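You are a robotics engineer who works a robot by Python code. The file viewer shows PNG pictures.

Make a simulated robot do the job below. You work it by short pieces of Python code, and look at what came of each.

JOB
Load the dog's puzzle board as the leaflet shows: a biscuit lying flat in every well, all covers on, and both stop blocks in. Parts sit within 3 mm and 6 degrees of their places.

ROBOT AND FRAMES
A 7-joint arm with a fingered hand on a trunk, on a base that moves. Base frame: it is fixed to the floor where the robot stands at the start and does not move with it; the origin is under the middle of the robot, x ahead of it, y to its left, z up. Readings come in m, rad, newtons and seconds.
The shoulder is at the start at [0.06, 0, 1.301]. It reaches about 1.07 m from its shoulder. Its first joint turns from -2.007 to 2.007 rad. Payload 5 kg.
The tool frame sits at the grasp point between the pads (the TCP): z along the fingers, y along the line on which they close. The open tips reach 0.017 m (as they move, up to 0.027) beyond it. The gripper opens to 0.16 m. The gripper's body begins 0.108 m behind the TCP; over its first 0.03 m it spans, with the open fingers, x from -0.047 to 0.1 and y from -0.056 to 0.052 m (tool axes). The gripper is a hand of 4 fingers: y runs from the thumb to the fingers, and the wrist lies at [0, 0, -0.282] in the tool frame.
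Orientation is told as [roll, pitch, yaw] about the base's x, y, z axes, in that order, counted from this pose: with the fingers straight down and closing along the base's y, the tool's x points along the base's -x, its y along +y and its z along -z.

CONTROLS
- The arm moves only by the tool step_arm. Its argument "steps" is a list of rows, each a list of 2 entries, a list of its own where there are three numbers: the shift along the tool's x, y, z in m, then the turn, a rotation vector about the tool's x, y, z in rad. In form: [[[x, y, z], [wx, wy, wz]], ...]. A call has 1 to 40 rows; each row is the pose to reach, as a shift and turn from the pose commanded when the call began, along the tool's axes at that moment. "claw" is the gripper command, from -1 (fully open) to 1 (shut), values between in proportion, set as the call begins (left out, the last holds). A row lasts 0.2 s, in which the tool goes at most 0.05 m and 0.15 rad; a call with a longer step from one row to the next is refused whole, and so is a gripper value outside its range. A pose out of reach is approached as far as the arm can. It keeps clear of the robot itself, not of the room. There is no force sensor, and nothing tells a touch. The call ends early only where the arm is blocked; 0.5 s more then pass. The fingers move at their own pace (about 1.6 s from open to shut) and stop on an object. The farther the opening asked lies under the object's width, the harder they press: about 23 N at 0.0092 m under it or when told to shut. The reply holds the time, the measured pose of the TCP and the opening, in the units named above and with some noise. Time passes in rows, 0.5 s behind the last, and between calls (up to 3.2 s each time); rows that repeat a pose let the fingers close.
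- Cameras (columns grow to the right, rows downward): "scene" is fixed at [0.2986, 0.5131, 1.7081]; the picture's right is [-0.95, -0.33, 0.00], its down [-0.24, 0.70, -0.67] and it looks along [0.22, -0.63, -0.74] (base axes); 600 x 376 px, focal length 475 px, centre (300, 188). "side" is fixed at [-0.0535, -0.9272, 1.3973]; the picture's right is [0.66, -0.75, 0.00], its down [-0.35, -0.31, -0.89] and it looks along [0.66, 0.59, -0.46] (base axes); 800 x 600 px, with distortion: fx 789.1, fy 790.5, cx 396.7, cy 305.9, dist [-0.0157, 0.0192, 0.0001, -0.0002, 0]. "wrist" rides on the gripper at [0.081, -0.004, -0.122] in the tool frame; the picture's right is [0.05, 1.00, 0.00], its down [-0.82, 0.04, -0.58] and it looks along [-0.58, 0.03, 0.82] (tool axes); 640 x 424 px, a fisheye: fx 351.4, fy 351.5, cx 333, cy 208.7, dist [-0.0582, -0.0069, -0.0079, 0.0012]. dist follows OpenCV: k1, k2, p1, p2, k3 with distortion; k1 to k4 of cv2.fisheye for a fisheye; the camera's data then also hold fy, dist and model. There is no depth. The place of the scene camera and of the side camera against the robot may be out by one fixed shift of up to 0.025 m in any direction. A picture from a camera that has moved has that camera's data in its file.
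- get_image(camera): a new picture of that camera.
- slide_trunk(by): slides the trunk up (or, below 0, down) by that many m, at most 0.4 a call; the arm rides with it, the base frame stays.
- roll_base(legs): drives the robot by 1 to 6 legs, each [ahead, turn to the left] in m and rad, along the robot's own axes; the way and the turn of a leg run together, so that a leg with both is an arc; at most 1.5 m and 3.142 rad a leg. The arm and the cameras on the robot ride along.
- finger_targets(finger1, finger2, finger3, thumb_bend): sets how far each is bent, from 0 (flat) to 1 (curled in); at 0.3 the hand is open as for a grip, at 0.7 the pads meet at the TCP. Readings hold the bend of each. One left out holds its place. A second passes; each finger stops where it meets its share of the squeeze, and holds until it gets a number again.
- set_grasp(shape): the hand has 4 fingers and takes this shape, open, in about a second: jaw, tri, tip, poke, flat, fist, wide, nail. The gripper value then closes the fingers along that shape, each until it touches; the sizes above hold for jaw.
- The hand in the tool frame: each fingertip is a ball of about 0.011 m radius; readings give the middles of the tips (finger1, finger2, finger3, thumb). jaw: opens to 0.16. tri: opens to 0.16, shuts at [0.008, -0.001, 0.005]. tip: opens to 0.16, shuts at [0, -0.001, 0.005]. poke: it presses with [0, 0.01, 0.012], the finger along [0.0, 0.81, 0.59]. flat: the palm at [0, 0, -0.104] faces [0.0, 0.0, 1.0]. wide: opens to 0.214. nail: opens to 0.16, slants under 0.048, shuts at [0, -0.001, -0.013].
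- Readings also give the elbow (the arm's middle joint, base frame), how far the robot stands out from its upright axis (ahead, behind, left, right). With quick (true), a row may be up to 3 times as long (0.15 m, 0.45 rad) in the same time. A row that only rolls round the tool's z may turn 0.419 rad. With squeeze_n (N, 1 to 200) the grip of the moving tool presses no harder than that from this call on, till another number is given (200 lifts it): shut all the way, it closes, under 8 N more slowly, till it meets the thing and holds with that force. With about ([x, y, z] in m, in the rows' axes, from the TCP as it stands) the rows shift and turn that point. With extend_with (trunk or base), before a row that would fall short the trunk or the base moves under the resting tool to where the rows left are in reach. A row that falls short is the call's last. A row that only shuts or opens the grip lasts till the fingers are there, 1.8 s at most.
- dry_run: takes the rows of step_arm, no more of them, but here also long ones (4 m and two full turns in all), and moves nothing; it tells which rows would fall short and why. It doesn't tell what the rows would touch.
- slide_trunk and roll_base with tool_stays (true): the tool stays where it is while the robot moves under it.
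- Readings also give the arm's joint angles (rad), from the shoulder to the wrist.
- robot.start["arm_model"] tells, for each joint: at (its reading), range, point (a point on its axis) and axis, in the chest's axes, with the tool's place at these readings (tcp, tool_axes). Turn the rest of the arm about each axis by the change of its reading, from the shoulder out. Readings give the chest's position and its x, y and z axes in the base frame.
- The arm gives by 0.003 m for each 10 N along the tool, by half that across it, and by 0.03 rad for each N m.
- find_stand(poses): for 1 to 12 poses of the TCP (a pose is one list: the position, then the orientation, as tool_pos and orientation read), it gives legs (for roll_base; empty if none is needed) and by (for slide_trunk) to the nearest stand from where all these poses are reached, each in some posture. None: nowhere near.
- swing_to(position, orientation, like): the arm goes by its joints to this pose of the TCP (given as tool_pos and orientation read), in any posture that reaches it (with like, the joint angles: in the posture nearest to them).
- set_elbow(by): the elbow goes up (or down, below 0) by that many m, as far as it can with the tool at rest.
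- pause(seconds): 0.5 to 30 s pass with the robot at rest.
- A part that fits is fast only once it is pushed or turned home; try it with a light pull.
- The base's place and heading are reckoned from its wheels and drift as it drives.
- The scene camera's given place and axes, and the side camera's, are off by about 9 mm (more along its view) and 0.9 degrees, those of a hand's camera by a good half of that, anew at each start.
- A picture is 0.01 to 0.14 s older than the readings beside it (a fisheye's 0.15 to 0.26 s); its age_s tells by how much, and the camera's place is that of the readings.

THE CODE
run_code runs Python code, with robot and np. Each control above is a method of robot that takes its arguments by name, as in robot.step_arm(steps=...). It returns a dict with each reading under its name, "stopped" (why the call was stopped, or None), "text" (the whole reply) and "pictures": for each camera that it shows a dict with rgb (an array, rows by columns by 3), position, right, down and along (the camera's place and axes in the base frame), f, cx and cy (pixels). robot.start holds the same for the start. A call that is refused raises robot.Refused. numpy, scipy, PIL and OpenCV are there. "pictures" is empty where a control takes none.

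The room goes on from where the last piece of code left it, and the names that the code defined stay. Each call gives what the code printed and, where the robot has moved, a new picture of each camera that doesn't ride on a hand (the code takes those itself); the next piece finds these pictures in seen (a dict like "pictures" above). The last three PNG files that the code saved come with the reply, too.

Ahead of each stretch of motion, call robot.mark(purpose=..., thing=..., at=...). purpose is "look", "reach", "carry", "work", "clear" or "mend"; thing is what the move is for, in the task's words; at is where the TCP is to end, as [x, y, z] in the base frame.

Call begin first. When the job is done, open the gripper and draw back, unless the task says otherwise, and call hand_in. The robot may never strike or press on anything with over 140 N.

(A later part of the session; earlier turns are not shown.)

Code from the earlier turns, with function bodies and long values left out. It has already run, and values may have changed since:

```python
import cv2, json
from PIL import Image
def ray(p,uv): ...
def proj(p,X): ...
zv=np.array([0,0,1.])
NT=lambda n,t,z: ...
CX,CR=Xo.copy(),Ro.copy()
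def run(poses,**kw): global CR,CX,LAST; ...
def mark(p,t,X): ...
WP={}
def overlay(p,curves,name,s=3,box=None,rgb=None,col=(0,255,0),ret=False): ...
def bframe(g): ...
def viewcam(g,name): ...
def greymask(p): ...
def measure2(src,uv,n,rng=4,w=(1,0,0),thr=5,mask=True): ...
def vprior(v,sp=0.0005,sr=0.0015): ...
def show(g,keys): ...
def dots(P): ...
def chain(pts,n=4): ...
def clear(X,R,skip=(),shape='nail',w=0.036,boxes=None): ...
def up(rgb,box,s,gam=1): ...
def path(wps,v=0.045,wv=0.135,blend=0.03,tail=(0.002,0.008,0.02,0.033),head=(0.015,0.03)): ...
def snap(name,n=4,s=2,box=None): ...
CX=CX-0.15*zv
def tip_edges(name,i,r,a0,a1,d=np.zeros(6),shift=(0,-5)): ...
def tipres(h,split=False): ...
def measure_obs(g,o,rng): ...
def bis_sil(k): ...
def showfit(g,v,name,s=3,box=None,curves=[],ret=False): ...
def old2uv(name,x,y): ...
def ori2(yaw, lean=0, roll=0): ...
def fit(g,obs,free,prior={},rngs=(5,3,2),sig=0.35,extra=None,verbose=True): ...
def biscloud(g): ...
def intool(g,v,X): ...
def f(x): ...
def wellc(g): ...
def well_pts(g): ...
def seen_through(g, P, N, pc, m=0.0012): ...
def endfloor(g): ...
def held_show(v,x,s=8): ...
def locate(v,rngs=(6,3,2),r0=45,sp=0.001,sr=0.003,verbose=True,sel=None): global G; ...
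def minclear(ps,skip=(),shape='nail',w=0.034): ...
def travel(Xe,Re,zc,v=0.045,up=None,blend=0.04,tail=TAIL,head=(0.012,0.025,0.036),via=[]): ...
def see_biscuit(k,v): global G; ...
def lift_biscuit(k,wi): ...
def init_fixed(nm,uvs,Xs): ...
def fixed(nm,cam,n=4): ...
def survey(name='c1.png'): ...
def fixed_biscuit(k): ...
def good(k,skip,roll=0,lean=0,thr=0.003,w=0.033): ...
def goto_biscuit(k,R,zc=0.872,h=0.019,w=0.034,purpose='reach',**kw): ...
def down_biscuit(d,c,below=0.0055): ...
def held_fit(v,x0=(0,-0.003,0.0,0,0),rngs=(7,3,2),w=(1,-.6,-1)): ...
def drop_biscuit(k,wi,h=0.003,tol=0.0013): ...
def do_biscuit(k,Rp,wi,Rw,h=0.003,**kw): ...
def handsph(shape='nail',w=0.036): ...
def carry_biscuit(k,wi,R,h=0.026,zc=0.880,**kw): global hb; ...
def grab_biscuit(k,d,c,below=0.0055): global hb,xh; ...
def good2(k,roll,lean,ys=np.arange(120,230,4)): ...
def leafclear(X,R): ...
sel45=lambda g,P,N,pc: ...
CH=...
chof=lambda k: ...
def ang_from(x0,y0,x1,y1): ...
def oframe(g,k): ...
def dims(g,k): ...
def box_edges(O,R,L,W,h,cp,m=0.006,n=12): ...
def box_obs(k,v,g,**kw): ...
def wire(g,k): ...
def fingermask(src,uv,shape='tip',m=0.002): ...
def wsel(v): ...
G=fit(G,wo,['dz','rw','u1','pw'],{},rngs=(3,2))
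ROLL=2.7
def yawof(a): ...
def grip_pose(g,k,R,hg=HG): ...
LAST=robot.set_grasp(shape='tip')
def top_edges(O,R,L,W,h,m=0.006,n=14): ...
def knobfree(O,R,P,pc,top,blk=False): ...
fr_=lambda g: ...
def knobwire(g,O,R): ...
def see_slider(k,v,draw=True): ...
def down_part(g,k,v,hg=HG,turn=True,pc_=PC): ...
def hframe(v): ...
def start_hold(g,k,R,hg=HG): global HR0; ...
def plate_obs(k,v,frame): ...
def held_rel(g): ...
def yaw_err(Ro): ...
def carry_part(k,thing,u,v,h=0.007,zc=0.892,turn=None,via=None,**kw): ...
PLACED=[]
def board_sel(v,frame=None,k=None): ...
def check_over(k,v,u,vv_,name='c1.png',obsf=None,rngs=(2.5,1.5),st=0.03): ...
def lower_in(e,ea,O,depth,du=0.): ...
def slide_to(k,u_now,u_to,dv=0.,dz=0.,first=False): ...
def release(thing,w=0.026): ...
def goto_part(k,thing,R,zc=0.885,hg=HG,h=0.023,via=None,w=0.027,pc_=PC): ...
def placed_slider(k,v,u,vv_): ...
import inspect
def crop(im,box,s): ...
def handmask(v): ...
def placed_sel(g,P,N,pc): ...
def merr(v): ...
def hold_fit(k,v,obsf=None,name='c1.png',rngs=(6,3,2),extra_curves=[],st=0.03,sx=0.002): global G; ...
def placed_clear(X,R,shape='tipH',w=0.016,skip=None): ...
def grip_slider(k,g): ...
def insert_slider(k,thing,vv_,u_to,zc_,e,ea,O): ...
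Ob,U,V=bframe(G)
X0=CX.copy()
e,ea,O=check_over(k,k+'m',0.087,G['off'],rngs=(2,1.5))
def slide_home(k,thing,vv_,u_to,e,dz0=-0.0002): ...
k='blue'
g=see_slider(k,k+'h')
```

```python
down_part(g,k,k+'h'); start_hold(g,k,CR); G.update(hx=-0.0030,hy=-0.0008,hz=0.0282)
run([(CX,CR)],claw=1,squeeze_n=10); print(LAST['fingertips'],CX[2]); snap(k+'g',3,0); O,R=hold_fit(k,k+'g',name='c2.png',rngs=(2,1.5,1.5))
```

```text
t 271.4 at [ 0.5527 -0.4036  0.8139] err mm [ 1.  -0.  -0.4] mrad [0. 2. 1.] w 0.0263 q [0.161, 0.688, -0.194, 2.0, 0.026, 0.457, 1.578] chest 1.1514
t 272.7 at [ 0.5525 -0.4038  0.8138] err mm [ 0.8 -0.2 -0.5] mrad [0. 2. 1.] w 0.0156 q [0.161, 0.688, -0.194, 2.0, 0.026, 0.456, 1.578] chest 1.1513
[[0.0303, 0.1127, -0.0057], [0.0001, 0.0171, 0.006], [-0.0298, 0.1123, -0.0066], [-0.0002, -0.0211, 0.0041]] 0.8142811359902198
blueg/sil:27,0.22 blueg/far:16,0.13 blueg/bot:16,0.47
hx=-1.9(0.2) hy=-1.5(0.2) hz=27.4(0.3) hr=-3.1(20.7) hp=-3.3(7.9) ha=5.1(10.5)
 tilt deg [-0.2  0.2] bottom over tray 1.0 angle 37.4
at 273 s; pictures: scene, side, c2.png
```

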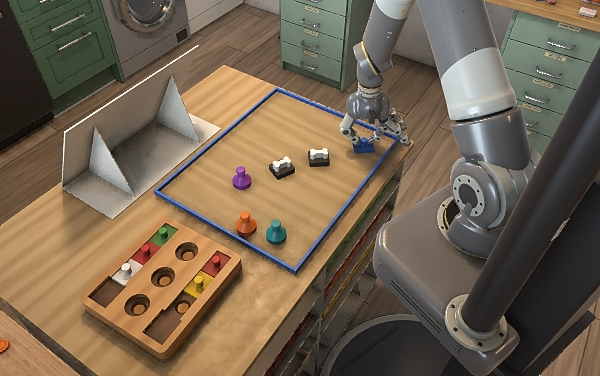

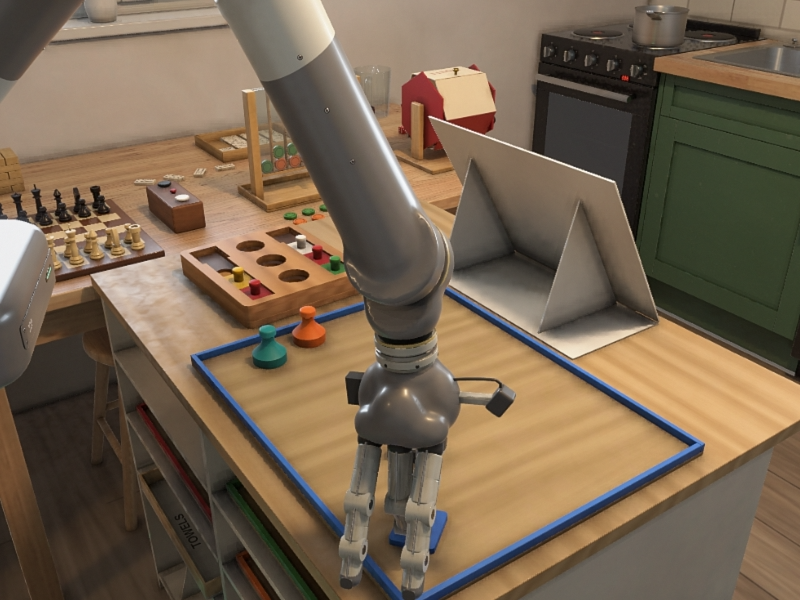

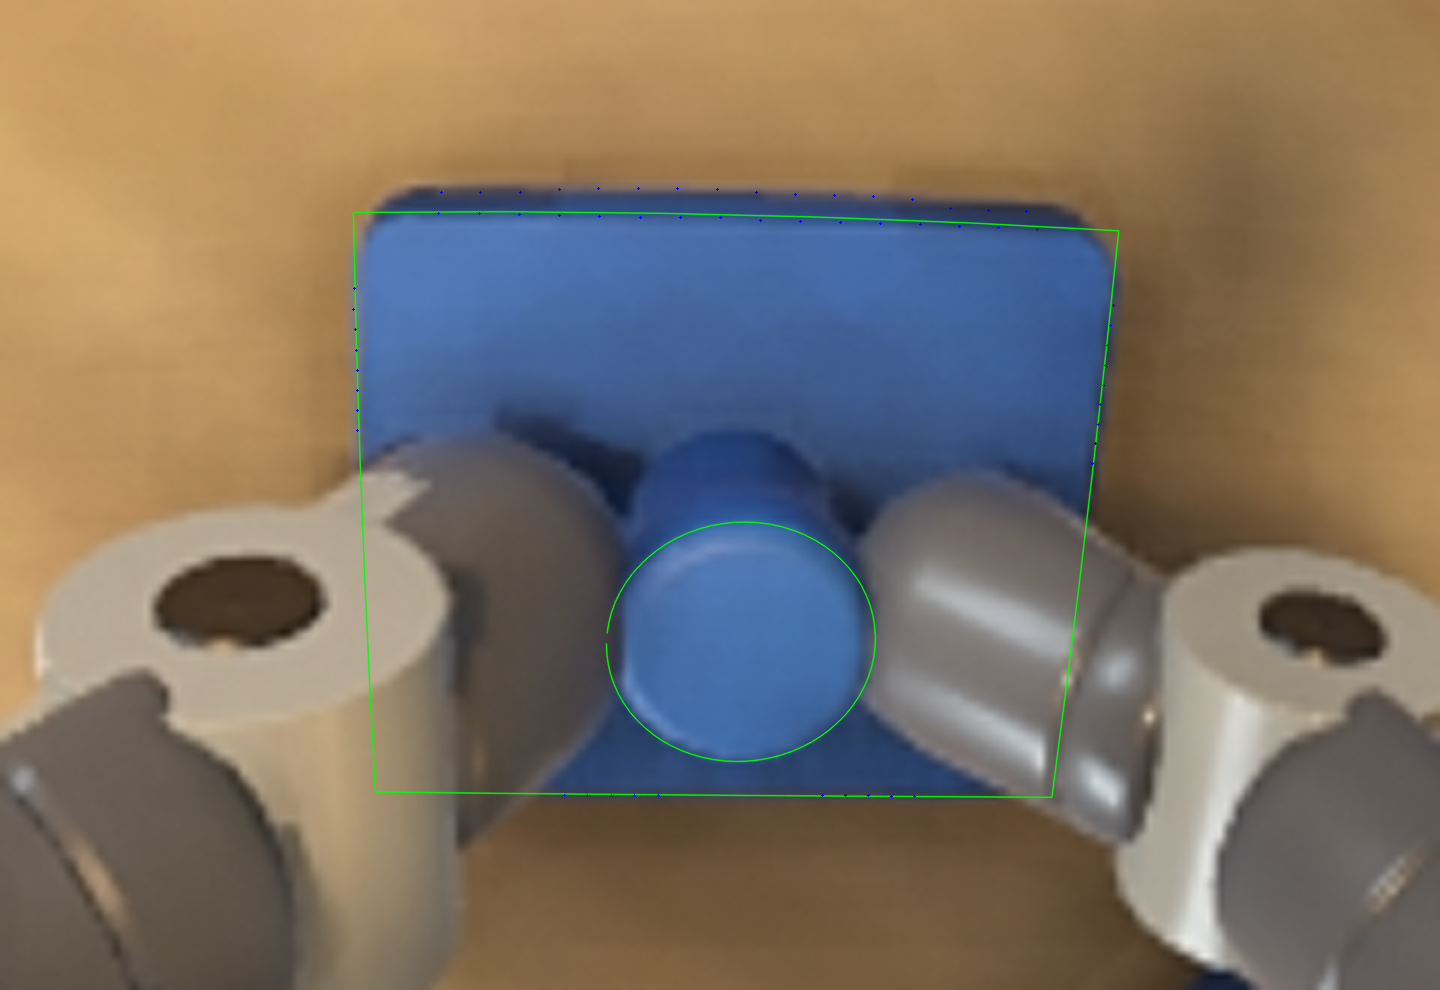

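```python
carry_part(k,'blue slider',0.087,-G['off']+0.0006,h=0.006,turn=55)
e,ea,O=check_over(k,k+'w',0.087,-G['off']+0.0006,rngs=(2,1.5)); print(merr(k+'w'))
```

```text
26 rows, turn 54.7 (np.float64(0.015237325480811127), 'box4') leaf 0.2722909378165799 every row is in reach

t 278.2 at [0.6224 0.3244 0.8543] err mm [ 0.  -0.2 -0.1] mrad [-1.  0.  2.] w 0.0154 q [-1.126, 0.764, 0.003, 1.656, -0.36, 0.805, 2.206] chest 1.1515
[[0.0298, 0.0991, 0.0024], [0.0001, 0.0171, 0.006], [-0.0304, 0.0951, 0.0041], [-0.0002, -0.0211, 0.0041]]
bluew/board:96,0.22
bluew_0=0.3(0.2) bluew_1=0.1(0.1) bluew_2=-0.3(0.4) bluew_3=1.3(2.0) bluew_4=0.1(2.7) bluew_5=-1.0(1.2)
bluew/sil:25,0.15 bluew/far:16,0.26 bluew/bot:16,0.20
hx=-1.0(0.2) hy=-1.4(0.2) hz=27.2(0.3) hr=-11.8(21.2) hp=-2.9(8.1) ha=12.5(9.6)
 tilt deg [-0.6  0.2] bottom over tray 40.8 angle 92.5
 off place u,v,z mm [0.24 0.86 5.53] turn needed deg -0.39
[-0.4  0.1 -0.6]
at 278 s; pictures: scene, side, c1.png
```

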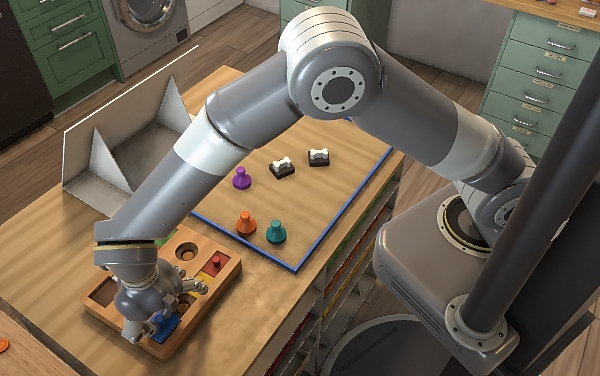

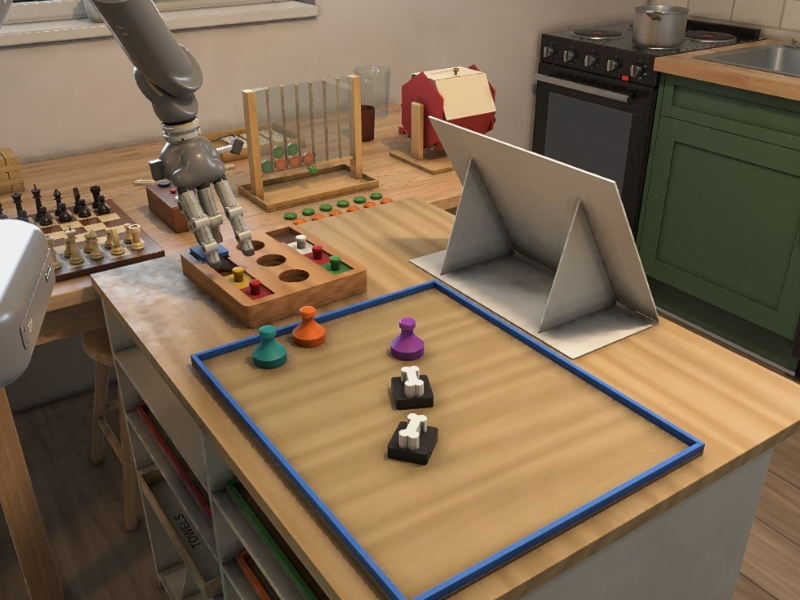

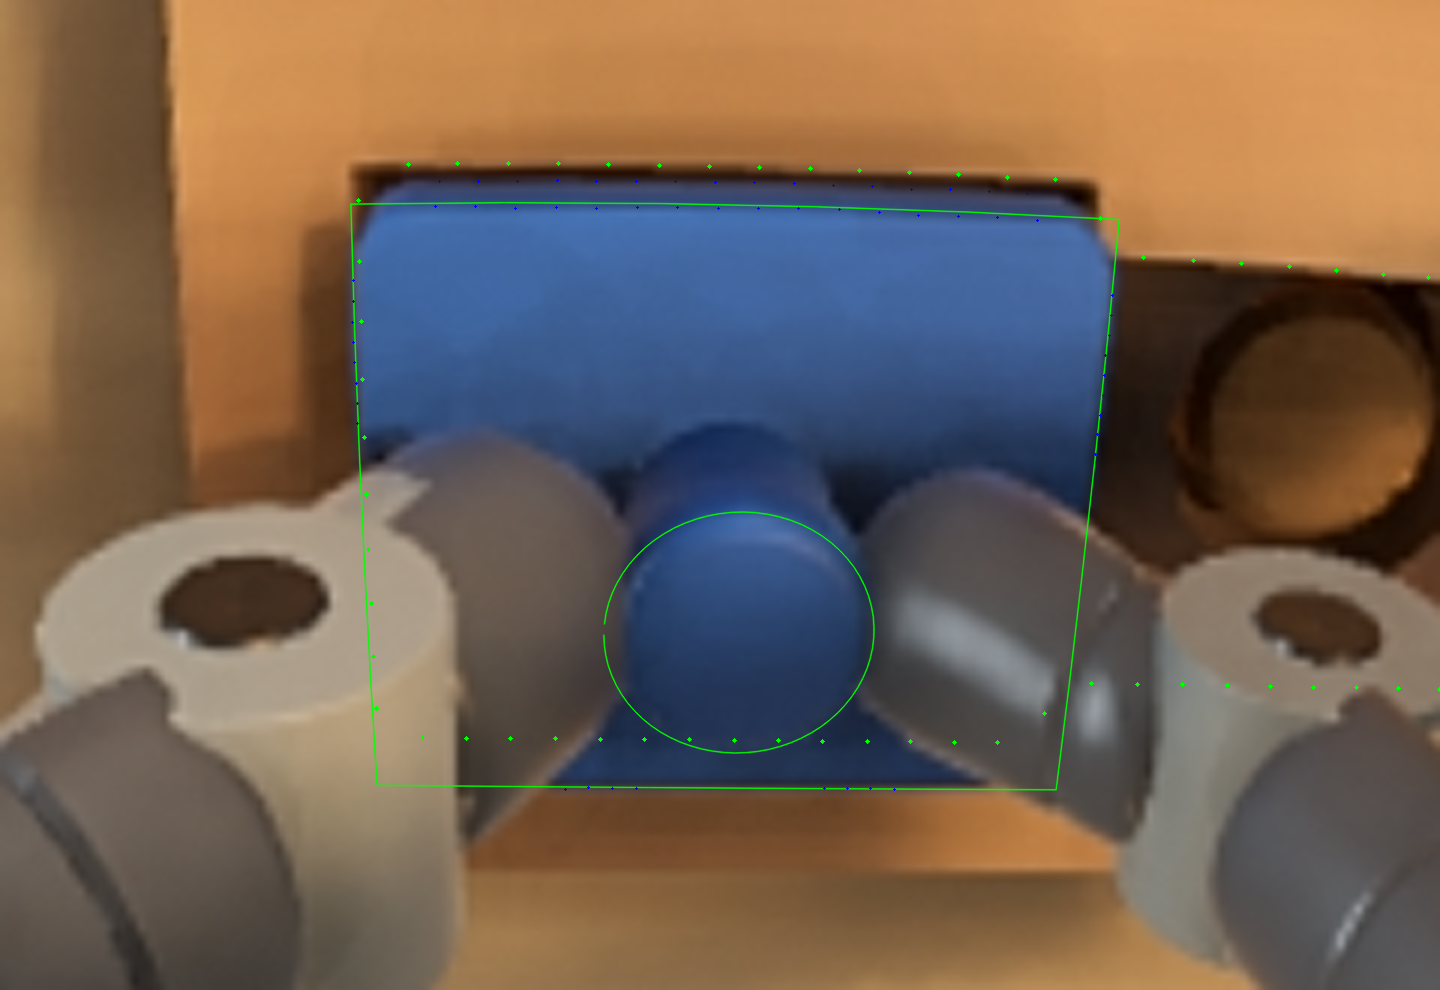

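```python
lower_in(e,ea,O,CX[2]-0.8361-e[2],du=0.0001)
e,ea,O=check_over(k,k+'i',0.087,-G['off'],name='c3.png',rngs=(2,1.5)); m=merr(k+'i'); print(m)
if m[2]<2.2 and e[2]<-0.0088 and abs(e[1])<0.0018: r=slide_home(k,'blue slider',-G['off'],0.0283,e)
```

```text
t 279.8 at [0.6212 0.3241 0.8369] err mm [-0.3 -0.3  0.8] mrad [ 2. -0. -0.] w 0.0154 q [-1.129, 0.794, -0.002, 1.656, -0.349, 0.773, 2.227] chest 1.1515
bluei/board:103,0.23
bluei_0=-0.1(0.1) bluei_1=0.3(0.1) bluei_2=-0.3(0.3) bluei_3=-0.3(1.6) bluei_4=-0.2(2.5) bluei_5=-1.8(1.2)
bluei/sil:24,0.24 bluei/far:13,0.20
hx=-1.7(0.2) hy=-1.2(0.2) hz=27.8(0.3) hr=-18.4(21.7) hp=23.5(8.2) ha=24.2(12.5)
 tilt deg [-1.  -1.3] bottom over tray 23.1 angle 92.7
 off place u,v,z mm [ -0.06  -0.5  -12.11] turn needed deg -0.58
[-0.4  0.1  1.2]
t 280.8 at [0.6227 0.3127 0.8364] err mm [0.8 0.3 0.5] mrad [ 3.  2. -0.] w 0.0154 q [-1.115, 0.778, -0.003, 1.686, -0.344, 0.752, 2.218] chest 1.1514
bluek/board:104,0.24
bluek_0=-0.4(0.1) bluek_1=2.4(0.1) bluek_2=-0.6(0.2) bluek_3=-0.9(1.6) bluek_4=-0.7(2.4) bluek_5=0.3(1.0)
bluek/sil:23,0.28 bluek/far:11,0.09
hx=-1.6(0.2) hy=-1.3(0.2) hz=27.5(0.4) hr=-18.3(22.2) hp=22.9(8.6) ha=21.8(13.3)
 tilt deg [-1.1 -1.3] bottom over tray 22.8 angle 92.7
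 off place u,v,z mm [  2.46  -0.54 -12.45] turn needed deg -0.56
[0.4 0.7 1.2]
t 282.3 at [0.6235 0.2656 0.8375] err mm [-0.6  0.6  1.1] mrad [ 3. -1. -0.] w 0.0153 q [-1.04, 0.726, 0.009, 1.798, -0.349, 0.679, 2.199] chest 1.1516
bluel/board:92,0.33
bluel_0=0.3(0.1) bluel_1=1.5(0.1) bluel_2=-0.9(0.2) bluel_3=-0.7(1.7) bluel_4=-0.4(2.7) bluel_5=-0.8(0.9)
bluel/sil:16,0.17
hx=-0.7(2.1) hy=-1.4(0.2) hz=27.5(0.5) hr=-21.7(27.1) hp=25.9(27.6) ha=13.1(20.6)
 tilt deg [-1.2 -1.5] bottom over tray 23.0 angle 92.1
 off place u,v,z mm [  0.89   1.11 -12.22] turn needed deg 0.02
[-0.5  0.5  1.1]
at 282 s; pictures: scene, side, c3.png, c2.png, c1.png
```

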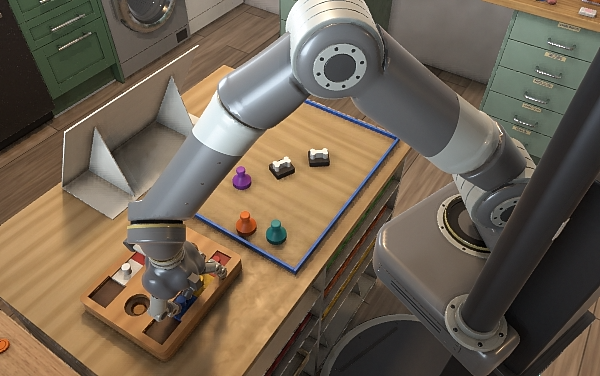

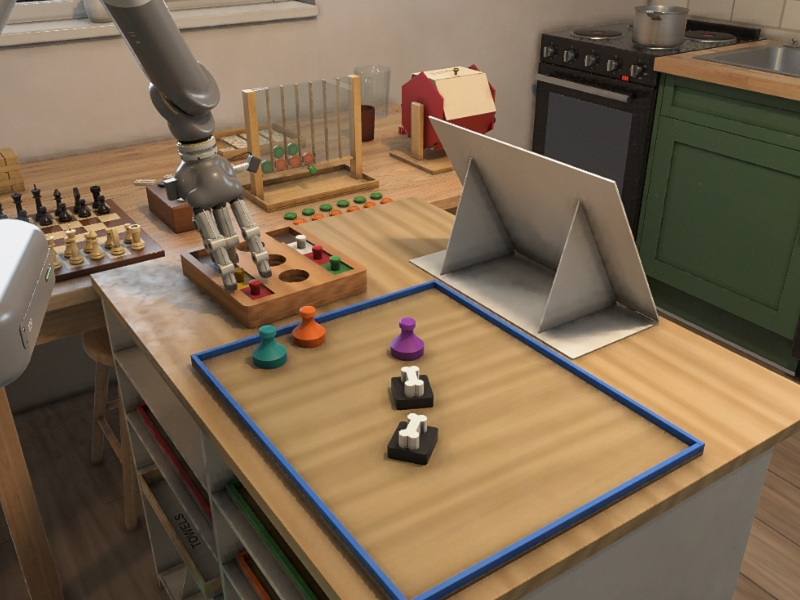

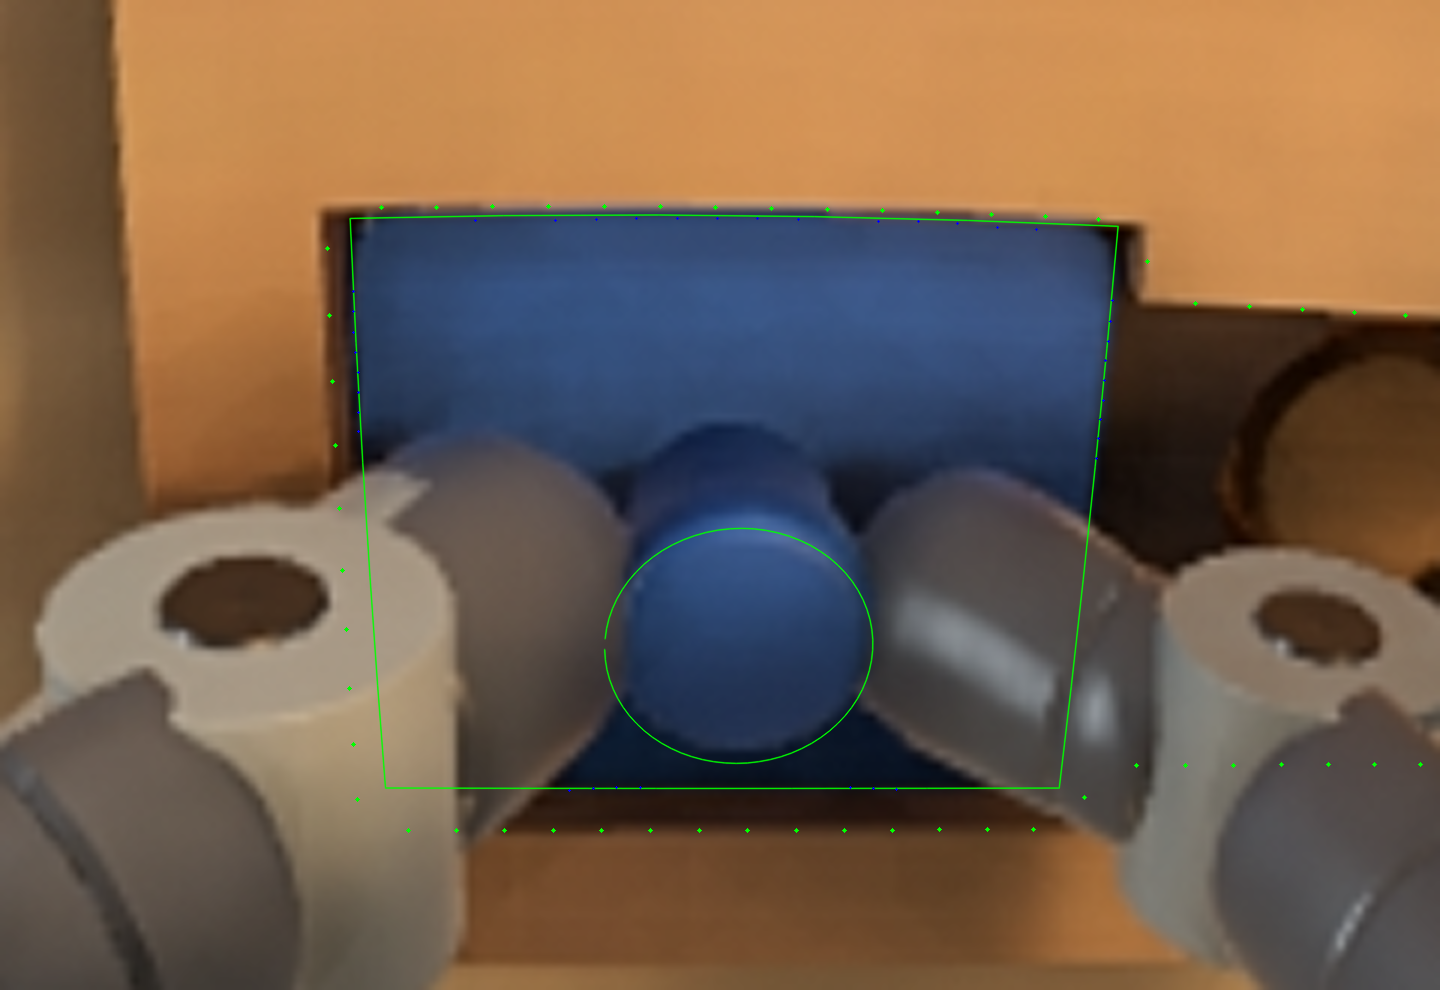

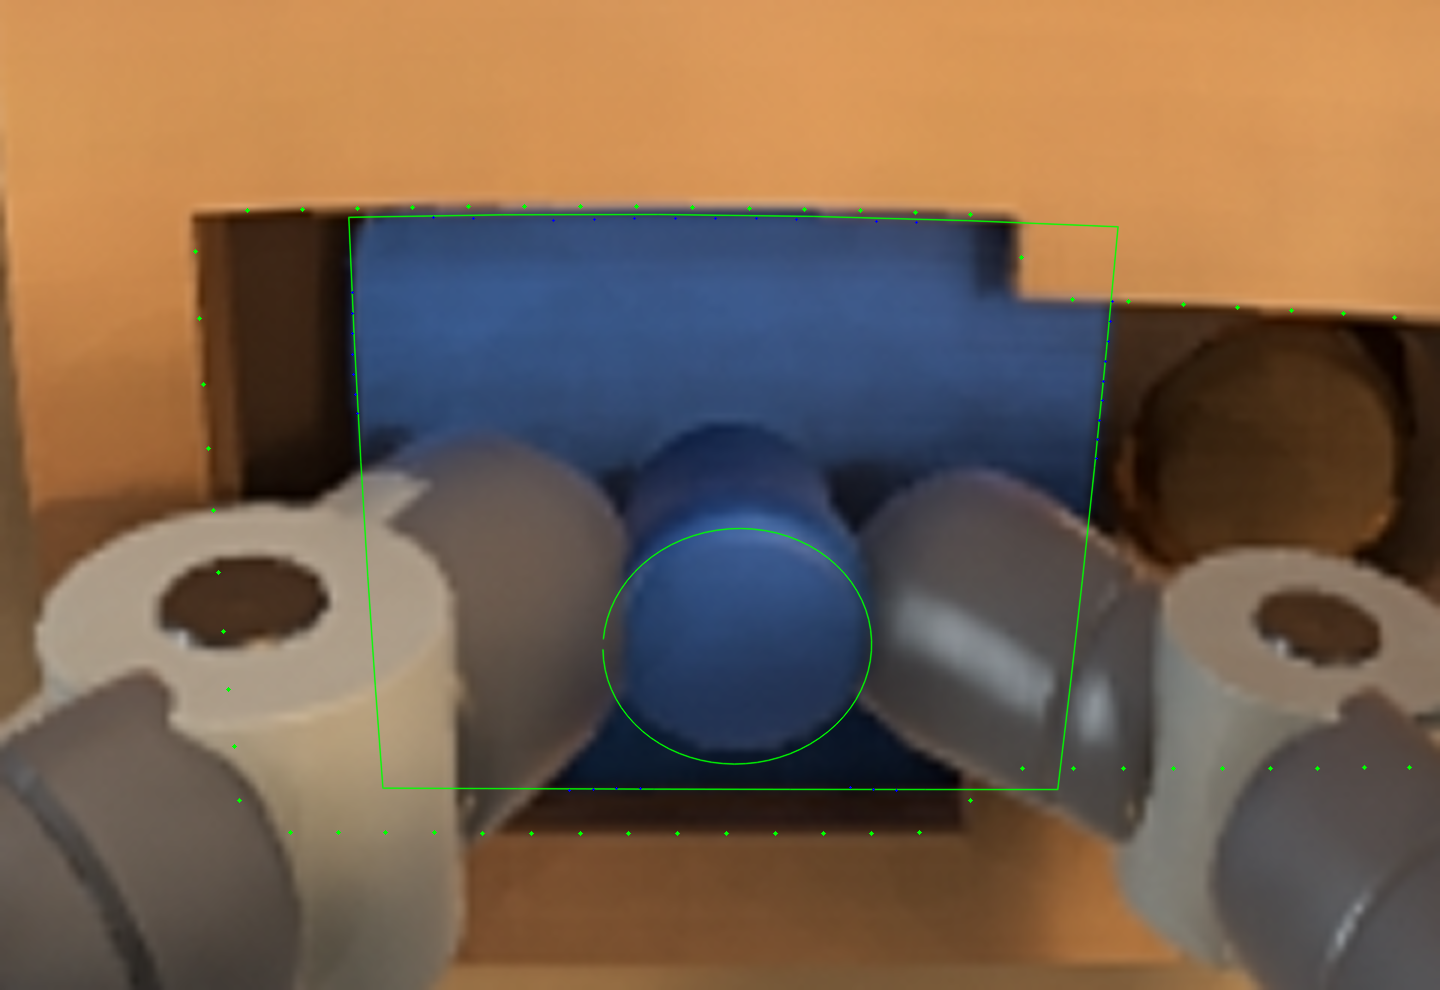

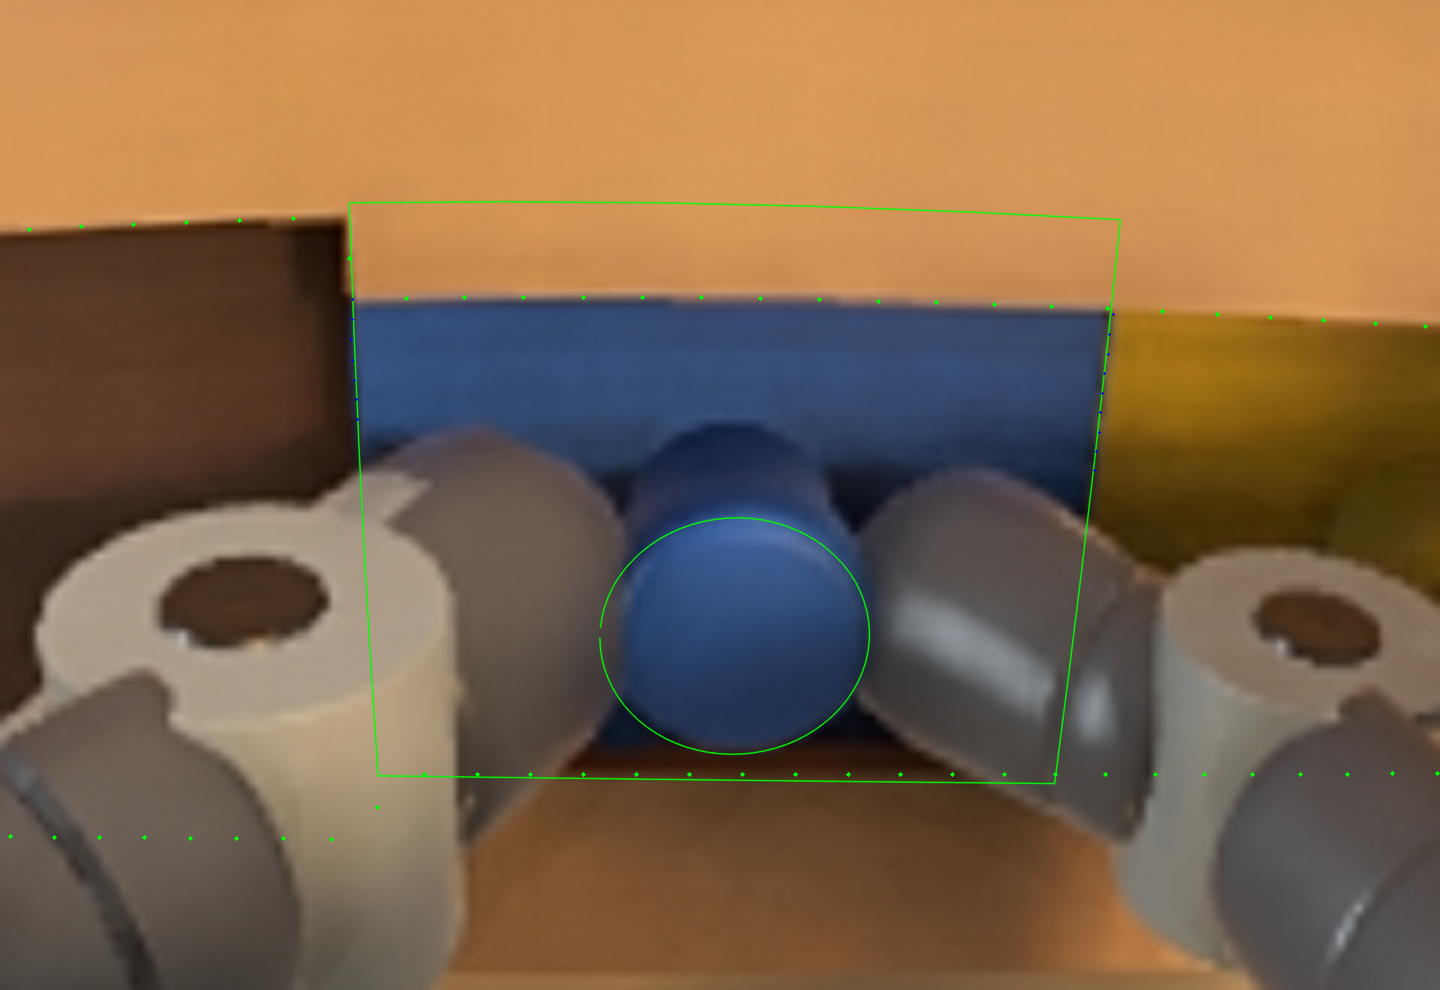

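```python
release('blue slider'); PLACED.append((0.029,-G['off'],'s')); snap(k+'y',3,0); placed_slider(k,k+'y',0.029,-G['off'])
cd=fixed('Dm','side',8); cs=fixed('Sm','scene',8)
ims=[]
for kk in('blk1','blk2'):
    row=[]
    for v,r0 in(('Dm',36),('Sm',20)):
        c=viewcam(G,v); u=proj(c,NT(G[kk+'n'],G[kk+'t'],G['zt']+0.015)[None])[0].astype(int); box=(u[0]-r0,u[1]-r0,u[0]+r0,u[1]+r0)
        row.append(cv2.resize(overlay(c,wire(G,kk),None,8,box,ret=True),(576,576)))
    ims.append(np.hstack(row))
Image.fromarray(np.vstack(ims)).save('c1.png')
for v in WP:
    p=WP[v]
    if p.get('fixed') or 'Xb' not in p: continue
    c=viewcam(G,v); s=[]
    for kk in('blk1','blk2'):
        P=NT(G[kk+'n'],G[kk+'t'],G['zt']+0.015); d=P-c['position']
        if d@c['along']>0.5*np.linalg.norm(d):
            u=proj(c,P[None])[0]
            if 60<u[0]<580 and 40<u[1]<380 and np.linalg.norm(d)<0.3: s.append((kk,u.round().astype(int).tolist(),round(np.linalg.norm(d),3)))
    if s: print(v,s)
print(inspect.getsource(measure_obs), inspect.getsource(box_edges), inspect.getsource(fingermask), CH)
```

```text
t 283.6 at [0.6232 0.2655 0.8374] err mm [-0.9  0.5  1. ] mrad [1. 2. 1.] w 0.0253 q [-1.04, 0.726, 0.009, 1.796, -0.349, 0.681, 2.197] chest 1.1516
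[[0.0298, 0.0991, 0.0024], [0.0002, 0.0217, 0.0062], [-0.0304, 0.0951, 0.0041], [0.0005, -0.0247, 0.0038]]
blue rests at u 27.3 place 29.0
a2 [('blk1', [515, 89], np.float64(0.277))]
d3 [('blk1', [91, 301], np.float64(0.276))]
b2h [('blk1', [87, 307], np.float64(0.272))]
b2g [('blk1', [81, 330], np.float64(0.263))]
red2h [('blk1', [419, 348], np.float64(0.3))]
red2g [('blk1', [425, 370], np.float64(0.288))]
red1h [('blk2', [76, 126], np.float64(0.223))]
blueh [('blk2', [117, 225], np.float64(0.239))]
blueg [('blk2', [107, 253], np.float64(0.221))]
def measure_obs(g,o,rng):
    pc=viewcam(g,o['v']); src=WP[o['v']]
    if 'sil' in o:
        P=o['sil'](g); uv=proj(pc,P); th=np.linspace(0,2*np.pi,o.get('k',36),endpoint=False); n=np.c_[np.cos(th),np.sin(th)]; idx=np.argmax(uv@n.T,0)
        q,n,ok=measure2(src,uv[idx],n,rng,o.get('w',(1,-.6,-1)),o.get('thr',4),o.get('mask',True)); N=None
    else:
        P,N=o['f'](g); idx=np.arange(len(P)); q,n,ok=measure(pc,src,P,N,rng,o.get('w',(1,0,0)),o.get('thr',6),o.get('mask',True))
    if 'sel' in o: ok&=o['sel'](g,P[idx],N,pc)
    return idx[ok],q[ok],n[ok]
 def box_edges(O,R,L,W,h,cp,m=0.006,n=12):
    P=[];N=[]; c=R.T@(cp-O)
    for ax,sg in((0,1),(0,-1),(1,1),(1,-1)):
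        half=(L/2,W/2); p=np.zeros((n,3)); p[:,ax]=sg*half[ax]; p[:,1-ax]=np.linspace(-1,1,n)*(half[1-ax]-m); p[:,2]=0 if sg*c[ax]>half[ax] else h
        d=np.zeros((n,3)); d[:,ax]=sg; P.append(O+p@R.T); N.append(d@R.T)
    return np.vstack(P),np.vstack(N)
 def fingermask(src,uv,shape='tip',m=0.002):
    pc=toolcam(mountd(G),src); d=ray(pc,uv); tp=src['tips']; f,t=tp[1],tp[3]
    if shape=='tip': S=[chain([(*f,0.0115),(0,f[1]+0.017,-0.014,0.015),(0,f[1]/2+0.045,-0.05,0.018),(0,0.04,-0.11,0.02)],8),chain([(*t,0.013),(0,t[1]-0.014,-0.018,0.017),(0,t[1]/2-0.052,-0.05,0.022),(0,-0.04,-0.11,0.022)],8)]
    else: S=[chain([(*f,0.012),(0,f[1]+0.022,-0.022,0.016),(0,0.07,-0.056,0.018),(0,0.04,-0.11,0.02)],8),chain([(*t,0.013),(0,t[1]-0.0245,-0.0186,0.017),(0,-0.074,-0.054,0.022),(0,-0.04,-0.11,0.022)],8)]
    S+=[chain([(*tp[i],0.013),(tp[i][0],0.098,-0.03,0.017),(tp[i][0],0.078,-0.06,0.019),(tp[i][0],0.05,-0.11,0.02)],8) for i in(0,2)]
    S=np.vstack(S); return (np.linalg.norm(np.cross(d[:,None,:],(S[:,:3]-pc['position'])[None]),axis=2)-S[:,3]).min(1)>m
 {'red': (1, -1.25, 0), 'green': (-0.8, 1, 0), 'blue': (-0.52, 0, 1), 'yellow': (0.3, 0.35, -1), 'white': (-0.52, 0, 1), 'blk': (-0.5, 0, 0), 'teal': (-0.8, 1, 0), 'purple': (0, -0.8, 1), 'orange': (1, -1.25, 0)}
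at 284 s; pictures: scene, side, c1.png
```

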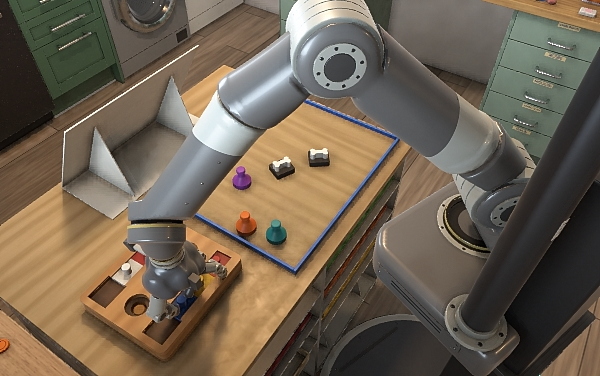

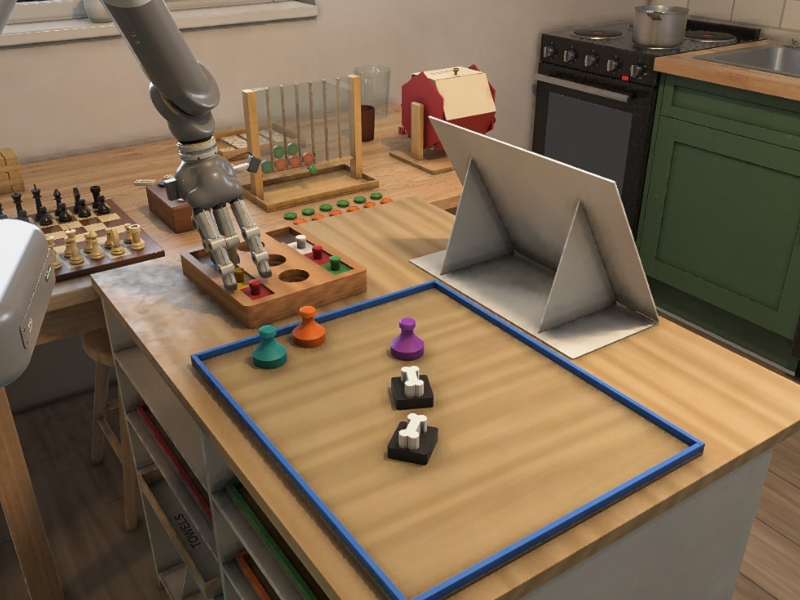

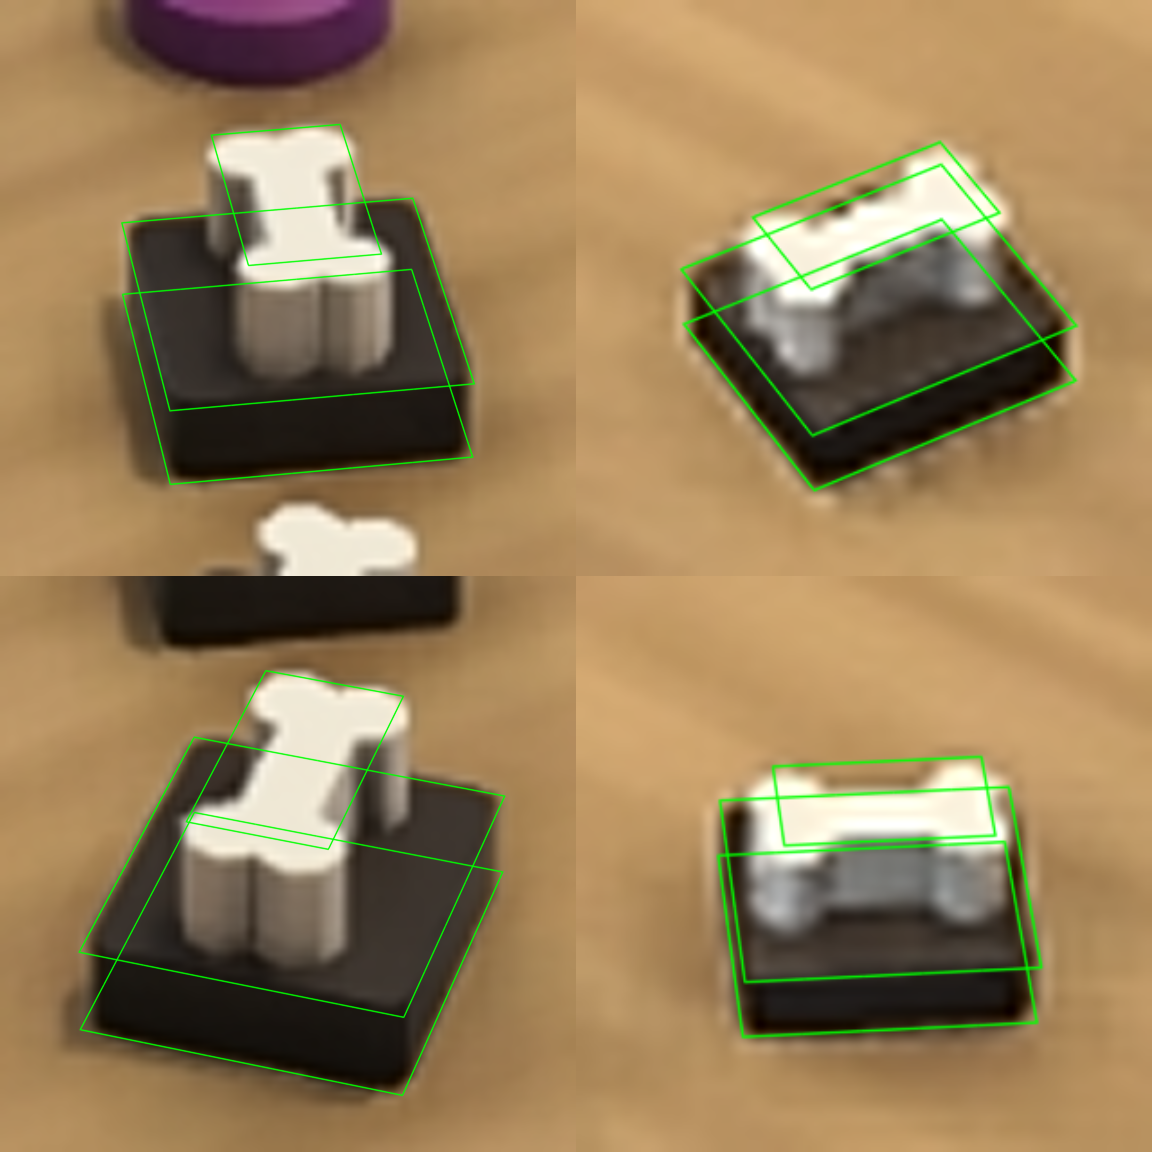

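```python
G.update(lx=0.016,ly=0.006,lr=0.007,kK=0.0345)
_c24=np.c_[np.cos(np.linspace(0,2*np.pi,24,endpoint=False)),np.sin(np.linspace(0,2*np.pi,24,endpoint=False)),np.zeros(24)]
def lobes(g,z): return [_c24*g['lr']+[sx*g['lx'],sy*g['ly'],z] for sx in(-1,1) for sy in(-1,1)]
def bone_obs(v,frame,mask=False,pb='pbo'):
    def sil(g):
        O,R=frame(g); return O+np.vstack(lobes(g,g['kK'])+lobes(g,g['kh']))@R.T
    sel=(lambda g,P,N,pc:fingermask(WP[v],proj(pc,P),m=0.001)) if mask else (lambda g,P,N,pc:np.ones(len(P),bool))
    return dict(v=v,sil=sil,n='bone',w=(-0.2,0,1),thr=6,mask=False,pb=pb,sel=sel,k=48)
obs=[]
for kk in('blk1','blk2'):
    fr_=(lambda kk:(lambda g:oframe(g,kk)))(kk)
    for v in('Dm','Sm'): obs+=[bone_obs(v,fr_),box_obs(kk,v,G)]
fr2=lambda g:oframe(g,'blk2')
pr={}
for v in('blueh','red1h'):
    obs+=[bone_obs(v,fr2,True),box_obs('blk2',v,G)]; pr.update(vprior(v,0.0012,0.003))
pr.update(pbo=(0,0.0003),pbx=(0,0.0003))
fr_=[kk+a for kk in('blk1','blk2') for a in'nta']+['lx','ly','lr','kK','kh','kL','kW']
g=fit(G,obs,fr_+list(pr),pr,rngs=(3,2,1.5)); show(g,fr_+['pbo','pbx'])
def wireb(g,O,R):
    L,W,h=g['kL'],g['kW'],g['kh']; sq=np.array([(1,1),(1,-1),(-1,-1),(-1,1),(1,1)])*[L/2,W/2]; sq=np.vstack([sq[i]+(sq[i+1]-sq[i])*s for i in range(4) for s in np.linspace(0,1,6)])
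    return [O+np.c_[sq,np.full(len(sq),z)]@R.T for z in(0,h)]+[O+np.vstack([l,l[:1]])@R.T for l in lobes(g,g['kK'])]
ims=[]
for v,r0 in(('Dm',36),('Sm',20),('blueh',70),('red1h',70)):
    c=viewcam(g,v); u=proj(c,NT(g['blk2n'],g['blk2t'],g['zt']+0.015)[None])[0].astype(int); box=(u[0]-r0,u[1]-r0,u[0]+r0,u[1]+r0)
    ims.append(cv2.resize(showfit(g,v,None,8 if r0<50 else 5,box,wireb(g,*oframe(g,'blk2')),ret=True),(640,640)))
Image.fromarray(np.vstack([np.hstack(ims[:2]),np.hstack(ims[2:])])).save('c1.png'); gK=g
```

```text
Dm/bone:48,0.17 Dm/blk1:38,0.30 Sm/bone:48,0.19 Sm/blk1:25,0.26 Dm/bone:48,0.20 Dm/blk2:37,0.31 Sm/bone:48,0.19 Sm/blk2:19,0.30 blueh/bone:17,0.18 blueh/blk2:20,0.15 red1h/bone:48,0.16 red1h/blk2:26,0.08
blk1n=691.7(0.2) blk1t=-195.5(0.2) blk1a=1129.5(9.6) blk2n=629.2(0.2) blk2t=-285.5(0.2) blk2a=656.3(4.7) lx=16.6(0.5) ly=5.3(0.5) lr=6.9(0.6) kK=33.5(0.2) kh=15.2(0.3) kL=55.8(0.5) kW=49.8(0.5) pbo=-0.2(0.1) pbx=0.2(0.1)
at 284 s; pictures: c1.png
```

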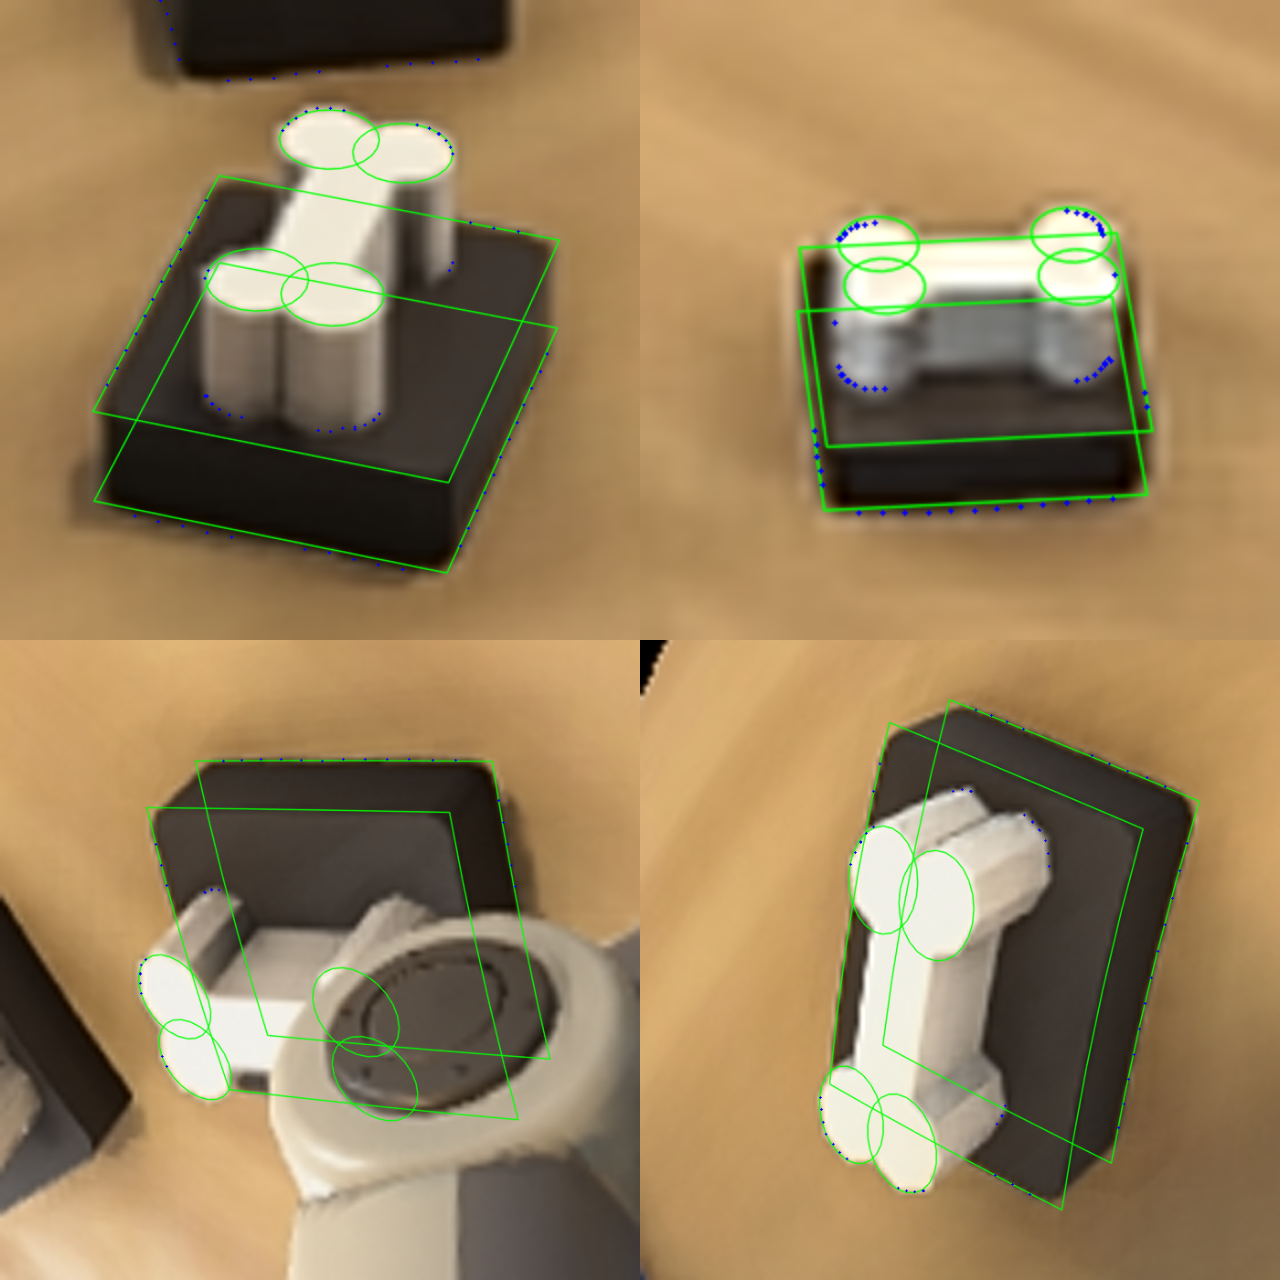

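```python
for a in [kk+a for kk in('blk1','blk2') for a in'nta']+['lx','ly','lr','kK','kh','kL','kW','pbo','pbx']: G[a]=gK[a]
def bonefree(g,O,R,P,pc,m=0.0015):
    ax=np.vstack([O+R@[x,y,z] for z in np.linspace(g['kh']+0.002,g['kK'],7) for x,y in[(sx*g['lx'],sy*g['ly']) for sx in(-1,1) for sy in(-1,1)]+[(-.008,0),(0,0),(.008,0)]]); d=ray(pc,proj(pc,P))
    return np.linalg.norm(np.cross(d[:,None,:],(ax-pc['position'])[None]),axis=2).min(1)>g['lr']+m
def block_obs(k,v,frame,edges=True):
    cp=viewcam(G,v)['position']
    f=lambda g:box_edges(*frame(g),*dims(g,k),cp,n=20)
    sel=lambda g,P,N,pc:bonefree(g,*frame(g),P,pc)&fingermask(WP[v],proj(pc,P),m=0.001)
    o=[bone_obs(v,frame,True)]
    if edges: o.append(dict(v=v,f=f,n='box',w=chof(k),thr=4,sel=sel,mask=False,pb='pbx'))
    return o
def see_block(k,v,free=[]):
    g=fit(G,block_obs(k,v,lambda g:oframe(g,k)),[k+a for a in'nta']+free,{},rngs=(7,3,2))
    print(k,'from map mm/mrad',[round(1000*(g[k+a]-G[k+a]),1) for a in'nta']); showfit(g,v,'c1.png',4,(200,60,470,270),wireb(g,*oframe(g,k))); return g
HGK=0.0310; k='blk1'
goto_part(k,'stop block',ori2(yawof(G[k+'a'])+90,5,ROLL),zc=0.885,hg=HGK,h=0.022,w=0.025)
g=see_block(k,k+'h')
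```

```text
19 rows (np.float64(0.019693392095712647), 'orange') leaf 0.23766852337099723 grip (np.float64(0.05922552737479324), 'blk2') (np.float64(0.0591463789951133), 'blk2') every row is in reach

t 287.6 at [ 0.6913 -0.1977  0.8438] err mm [-0.9 -1.6  0.1] mrad [-1. -1. -1.] w 0.0254 q [0.216, 0.696, 0.361, 1.904, -0.452, 0.618, 0.229] chest 1.1512
blk1h/bone:44,0.27 blk1h/box:43,0.23
blk1 from map mm/mrad [np.float64(-1.6), np.float64(-0.7), np.float64(-17.0)]
at 288 s; pictures: scene, side, c1.png
```

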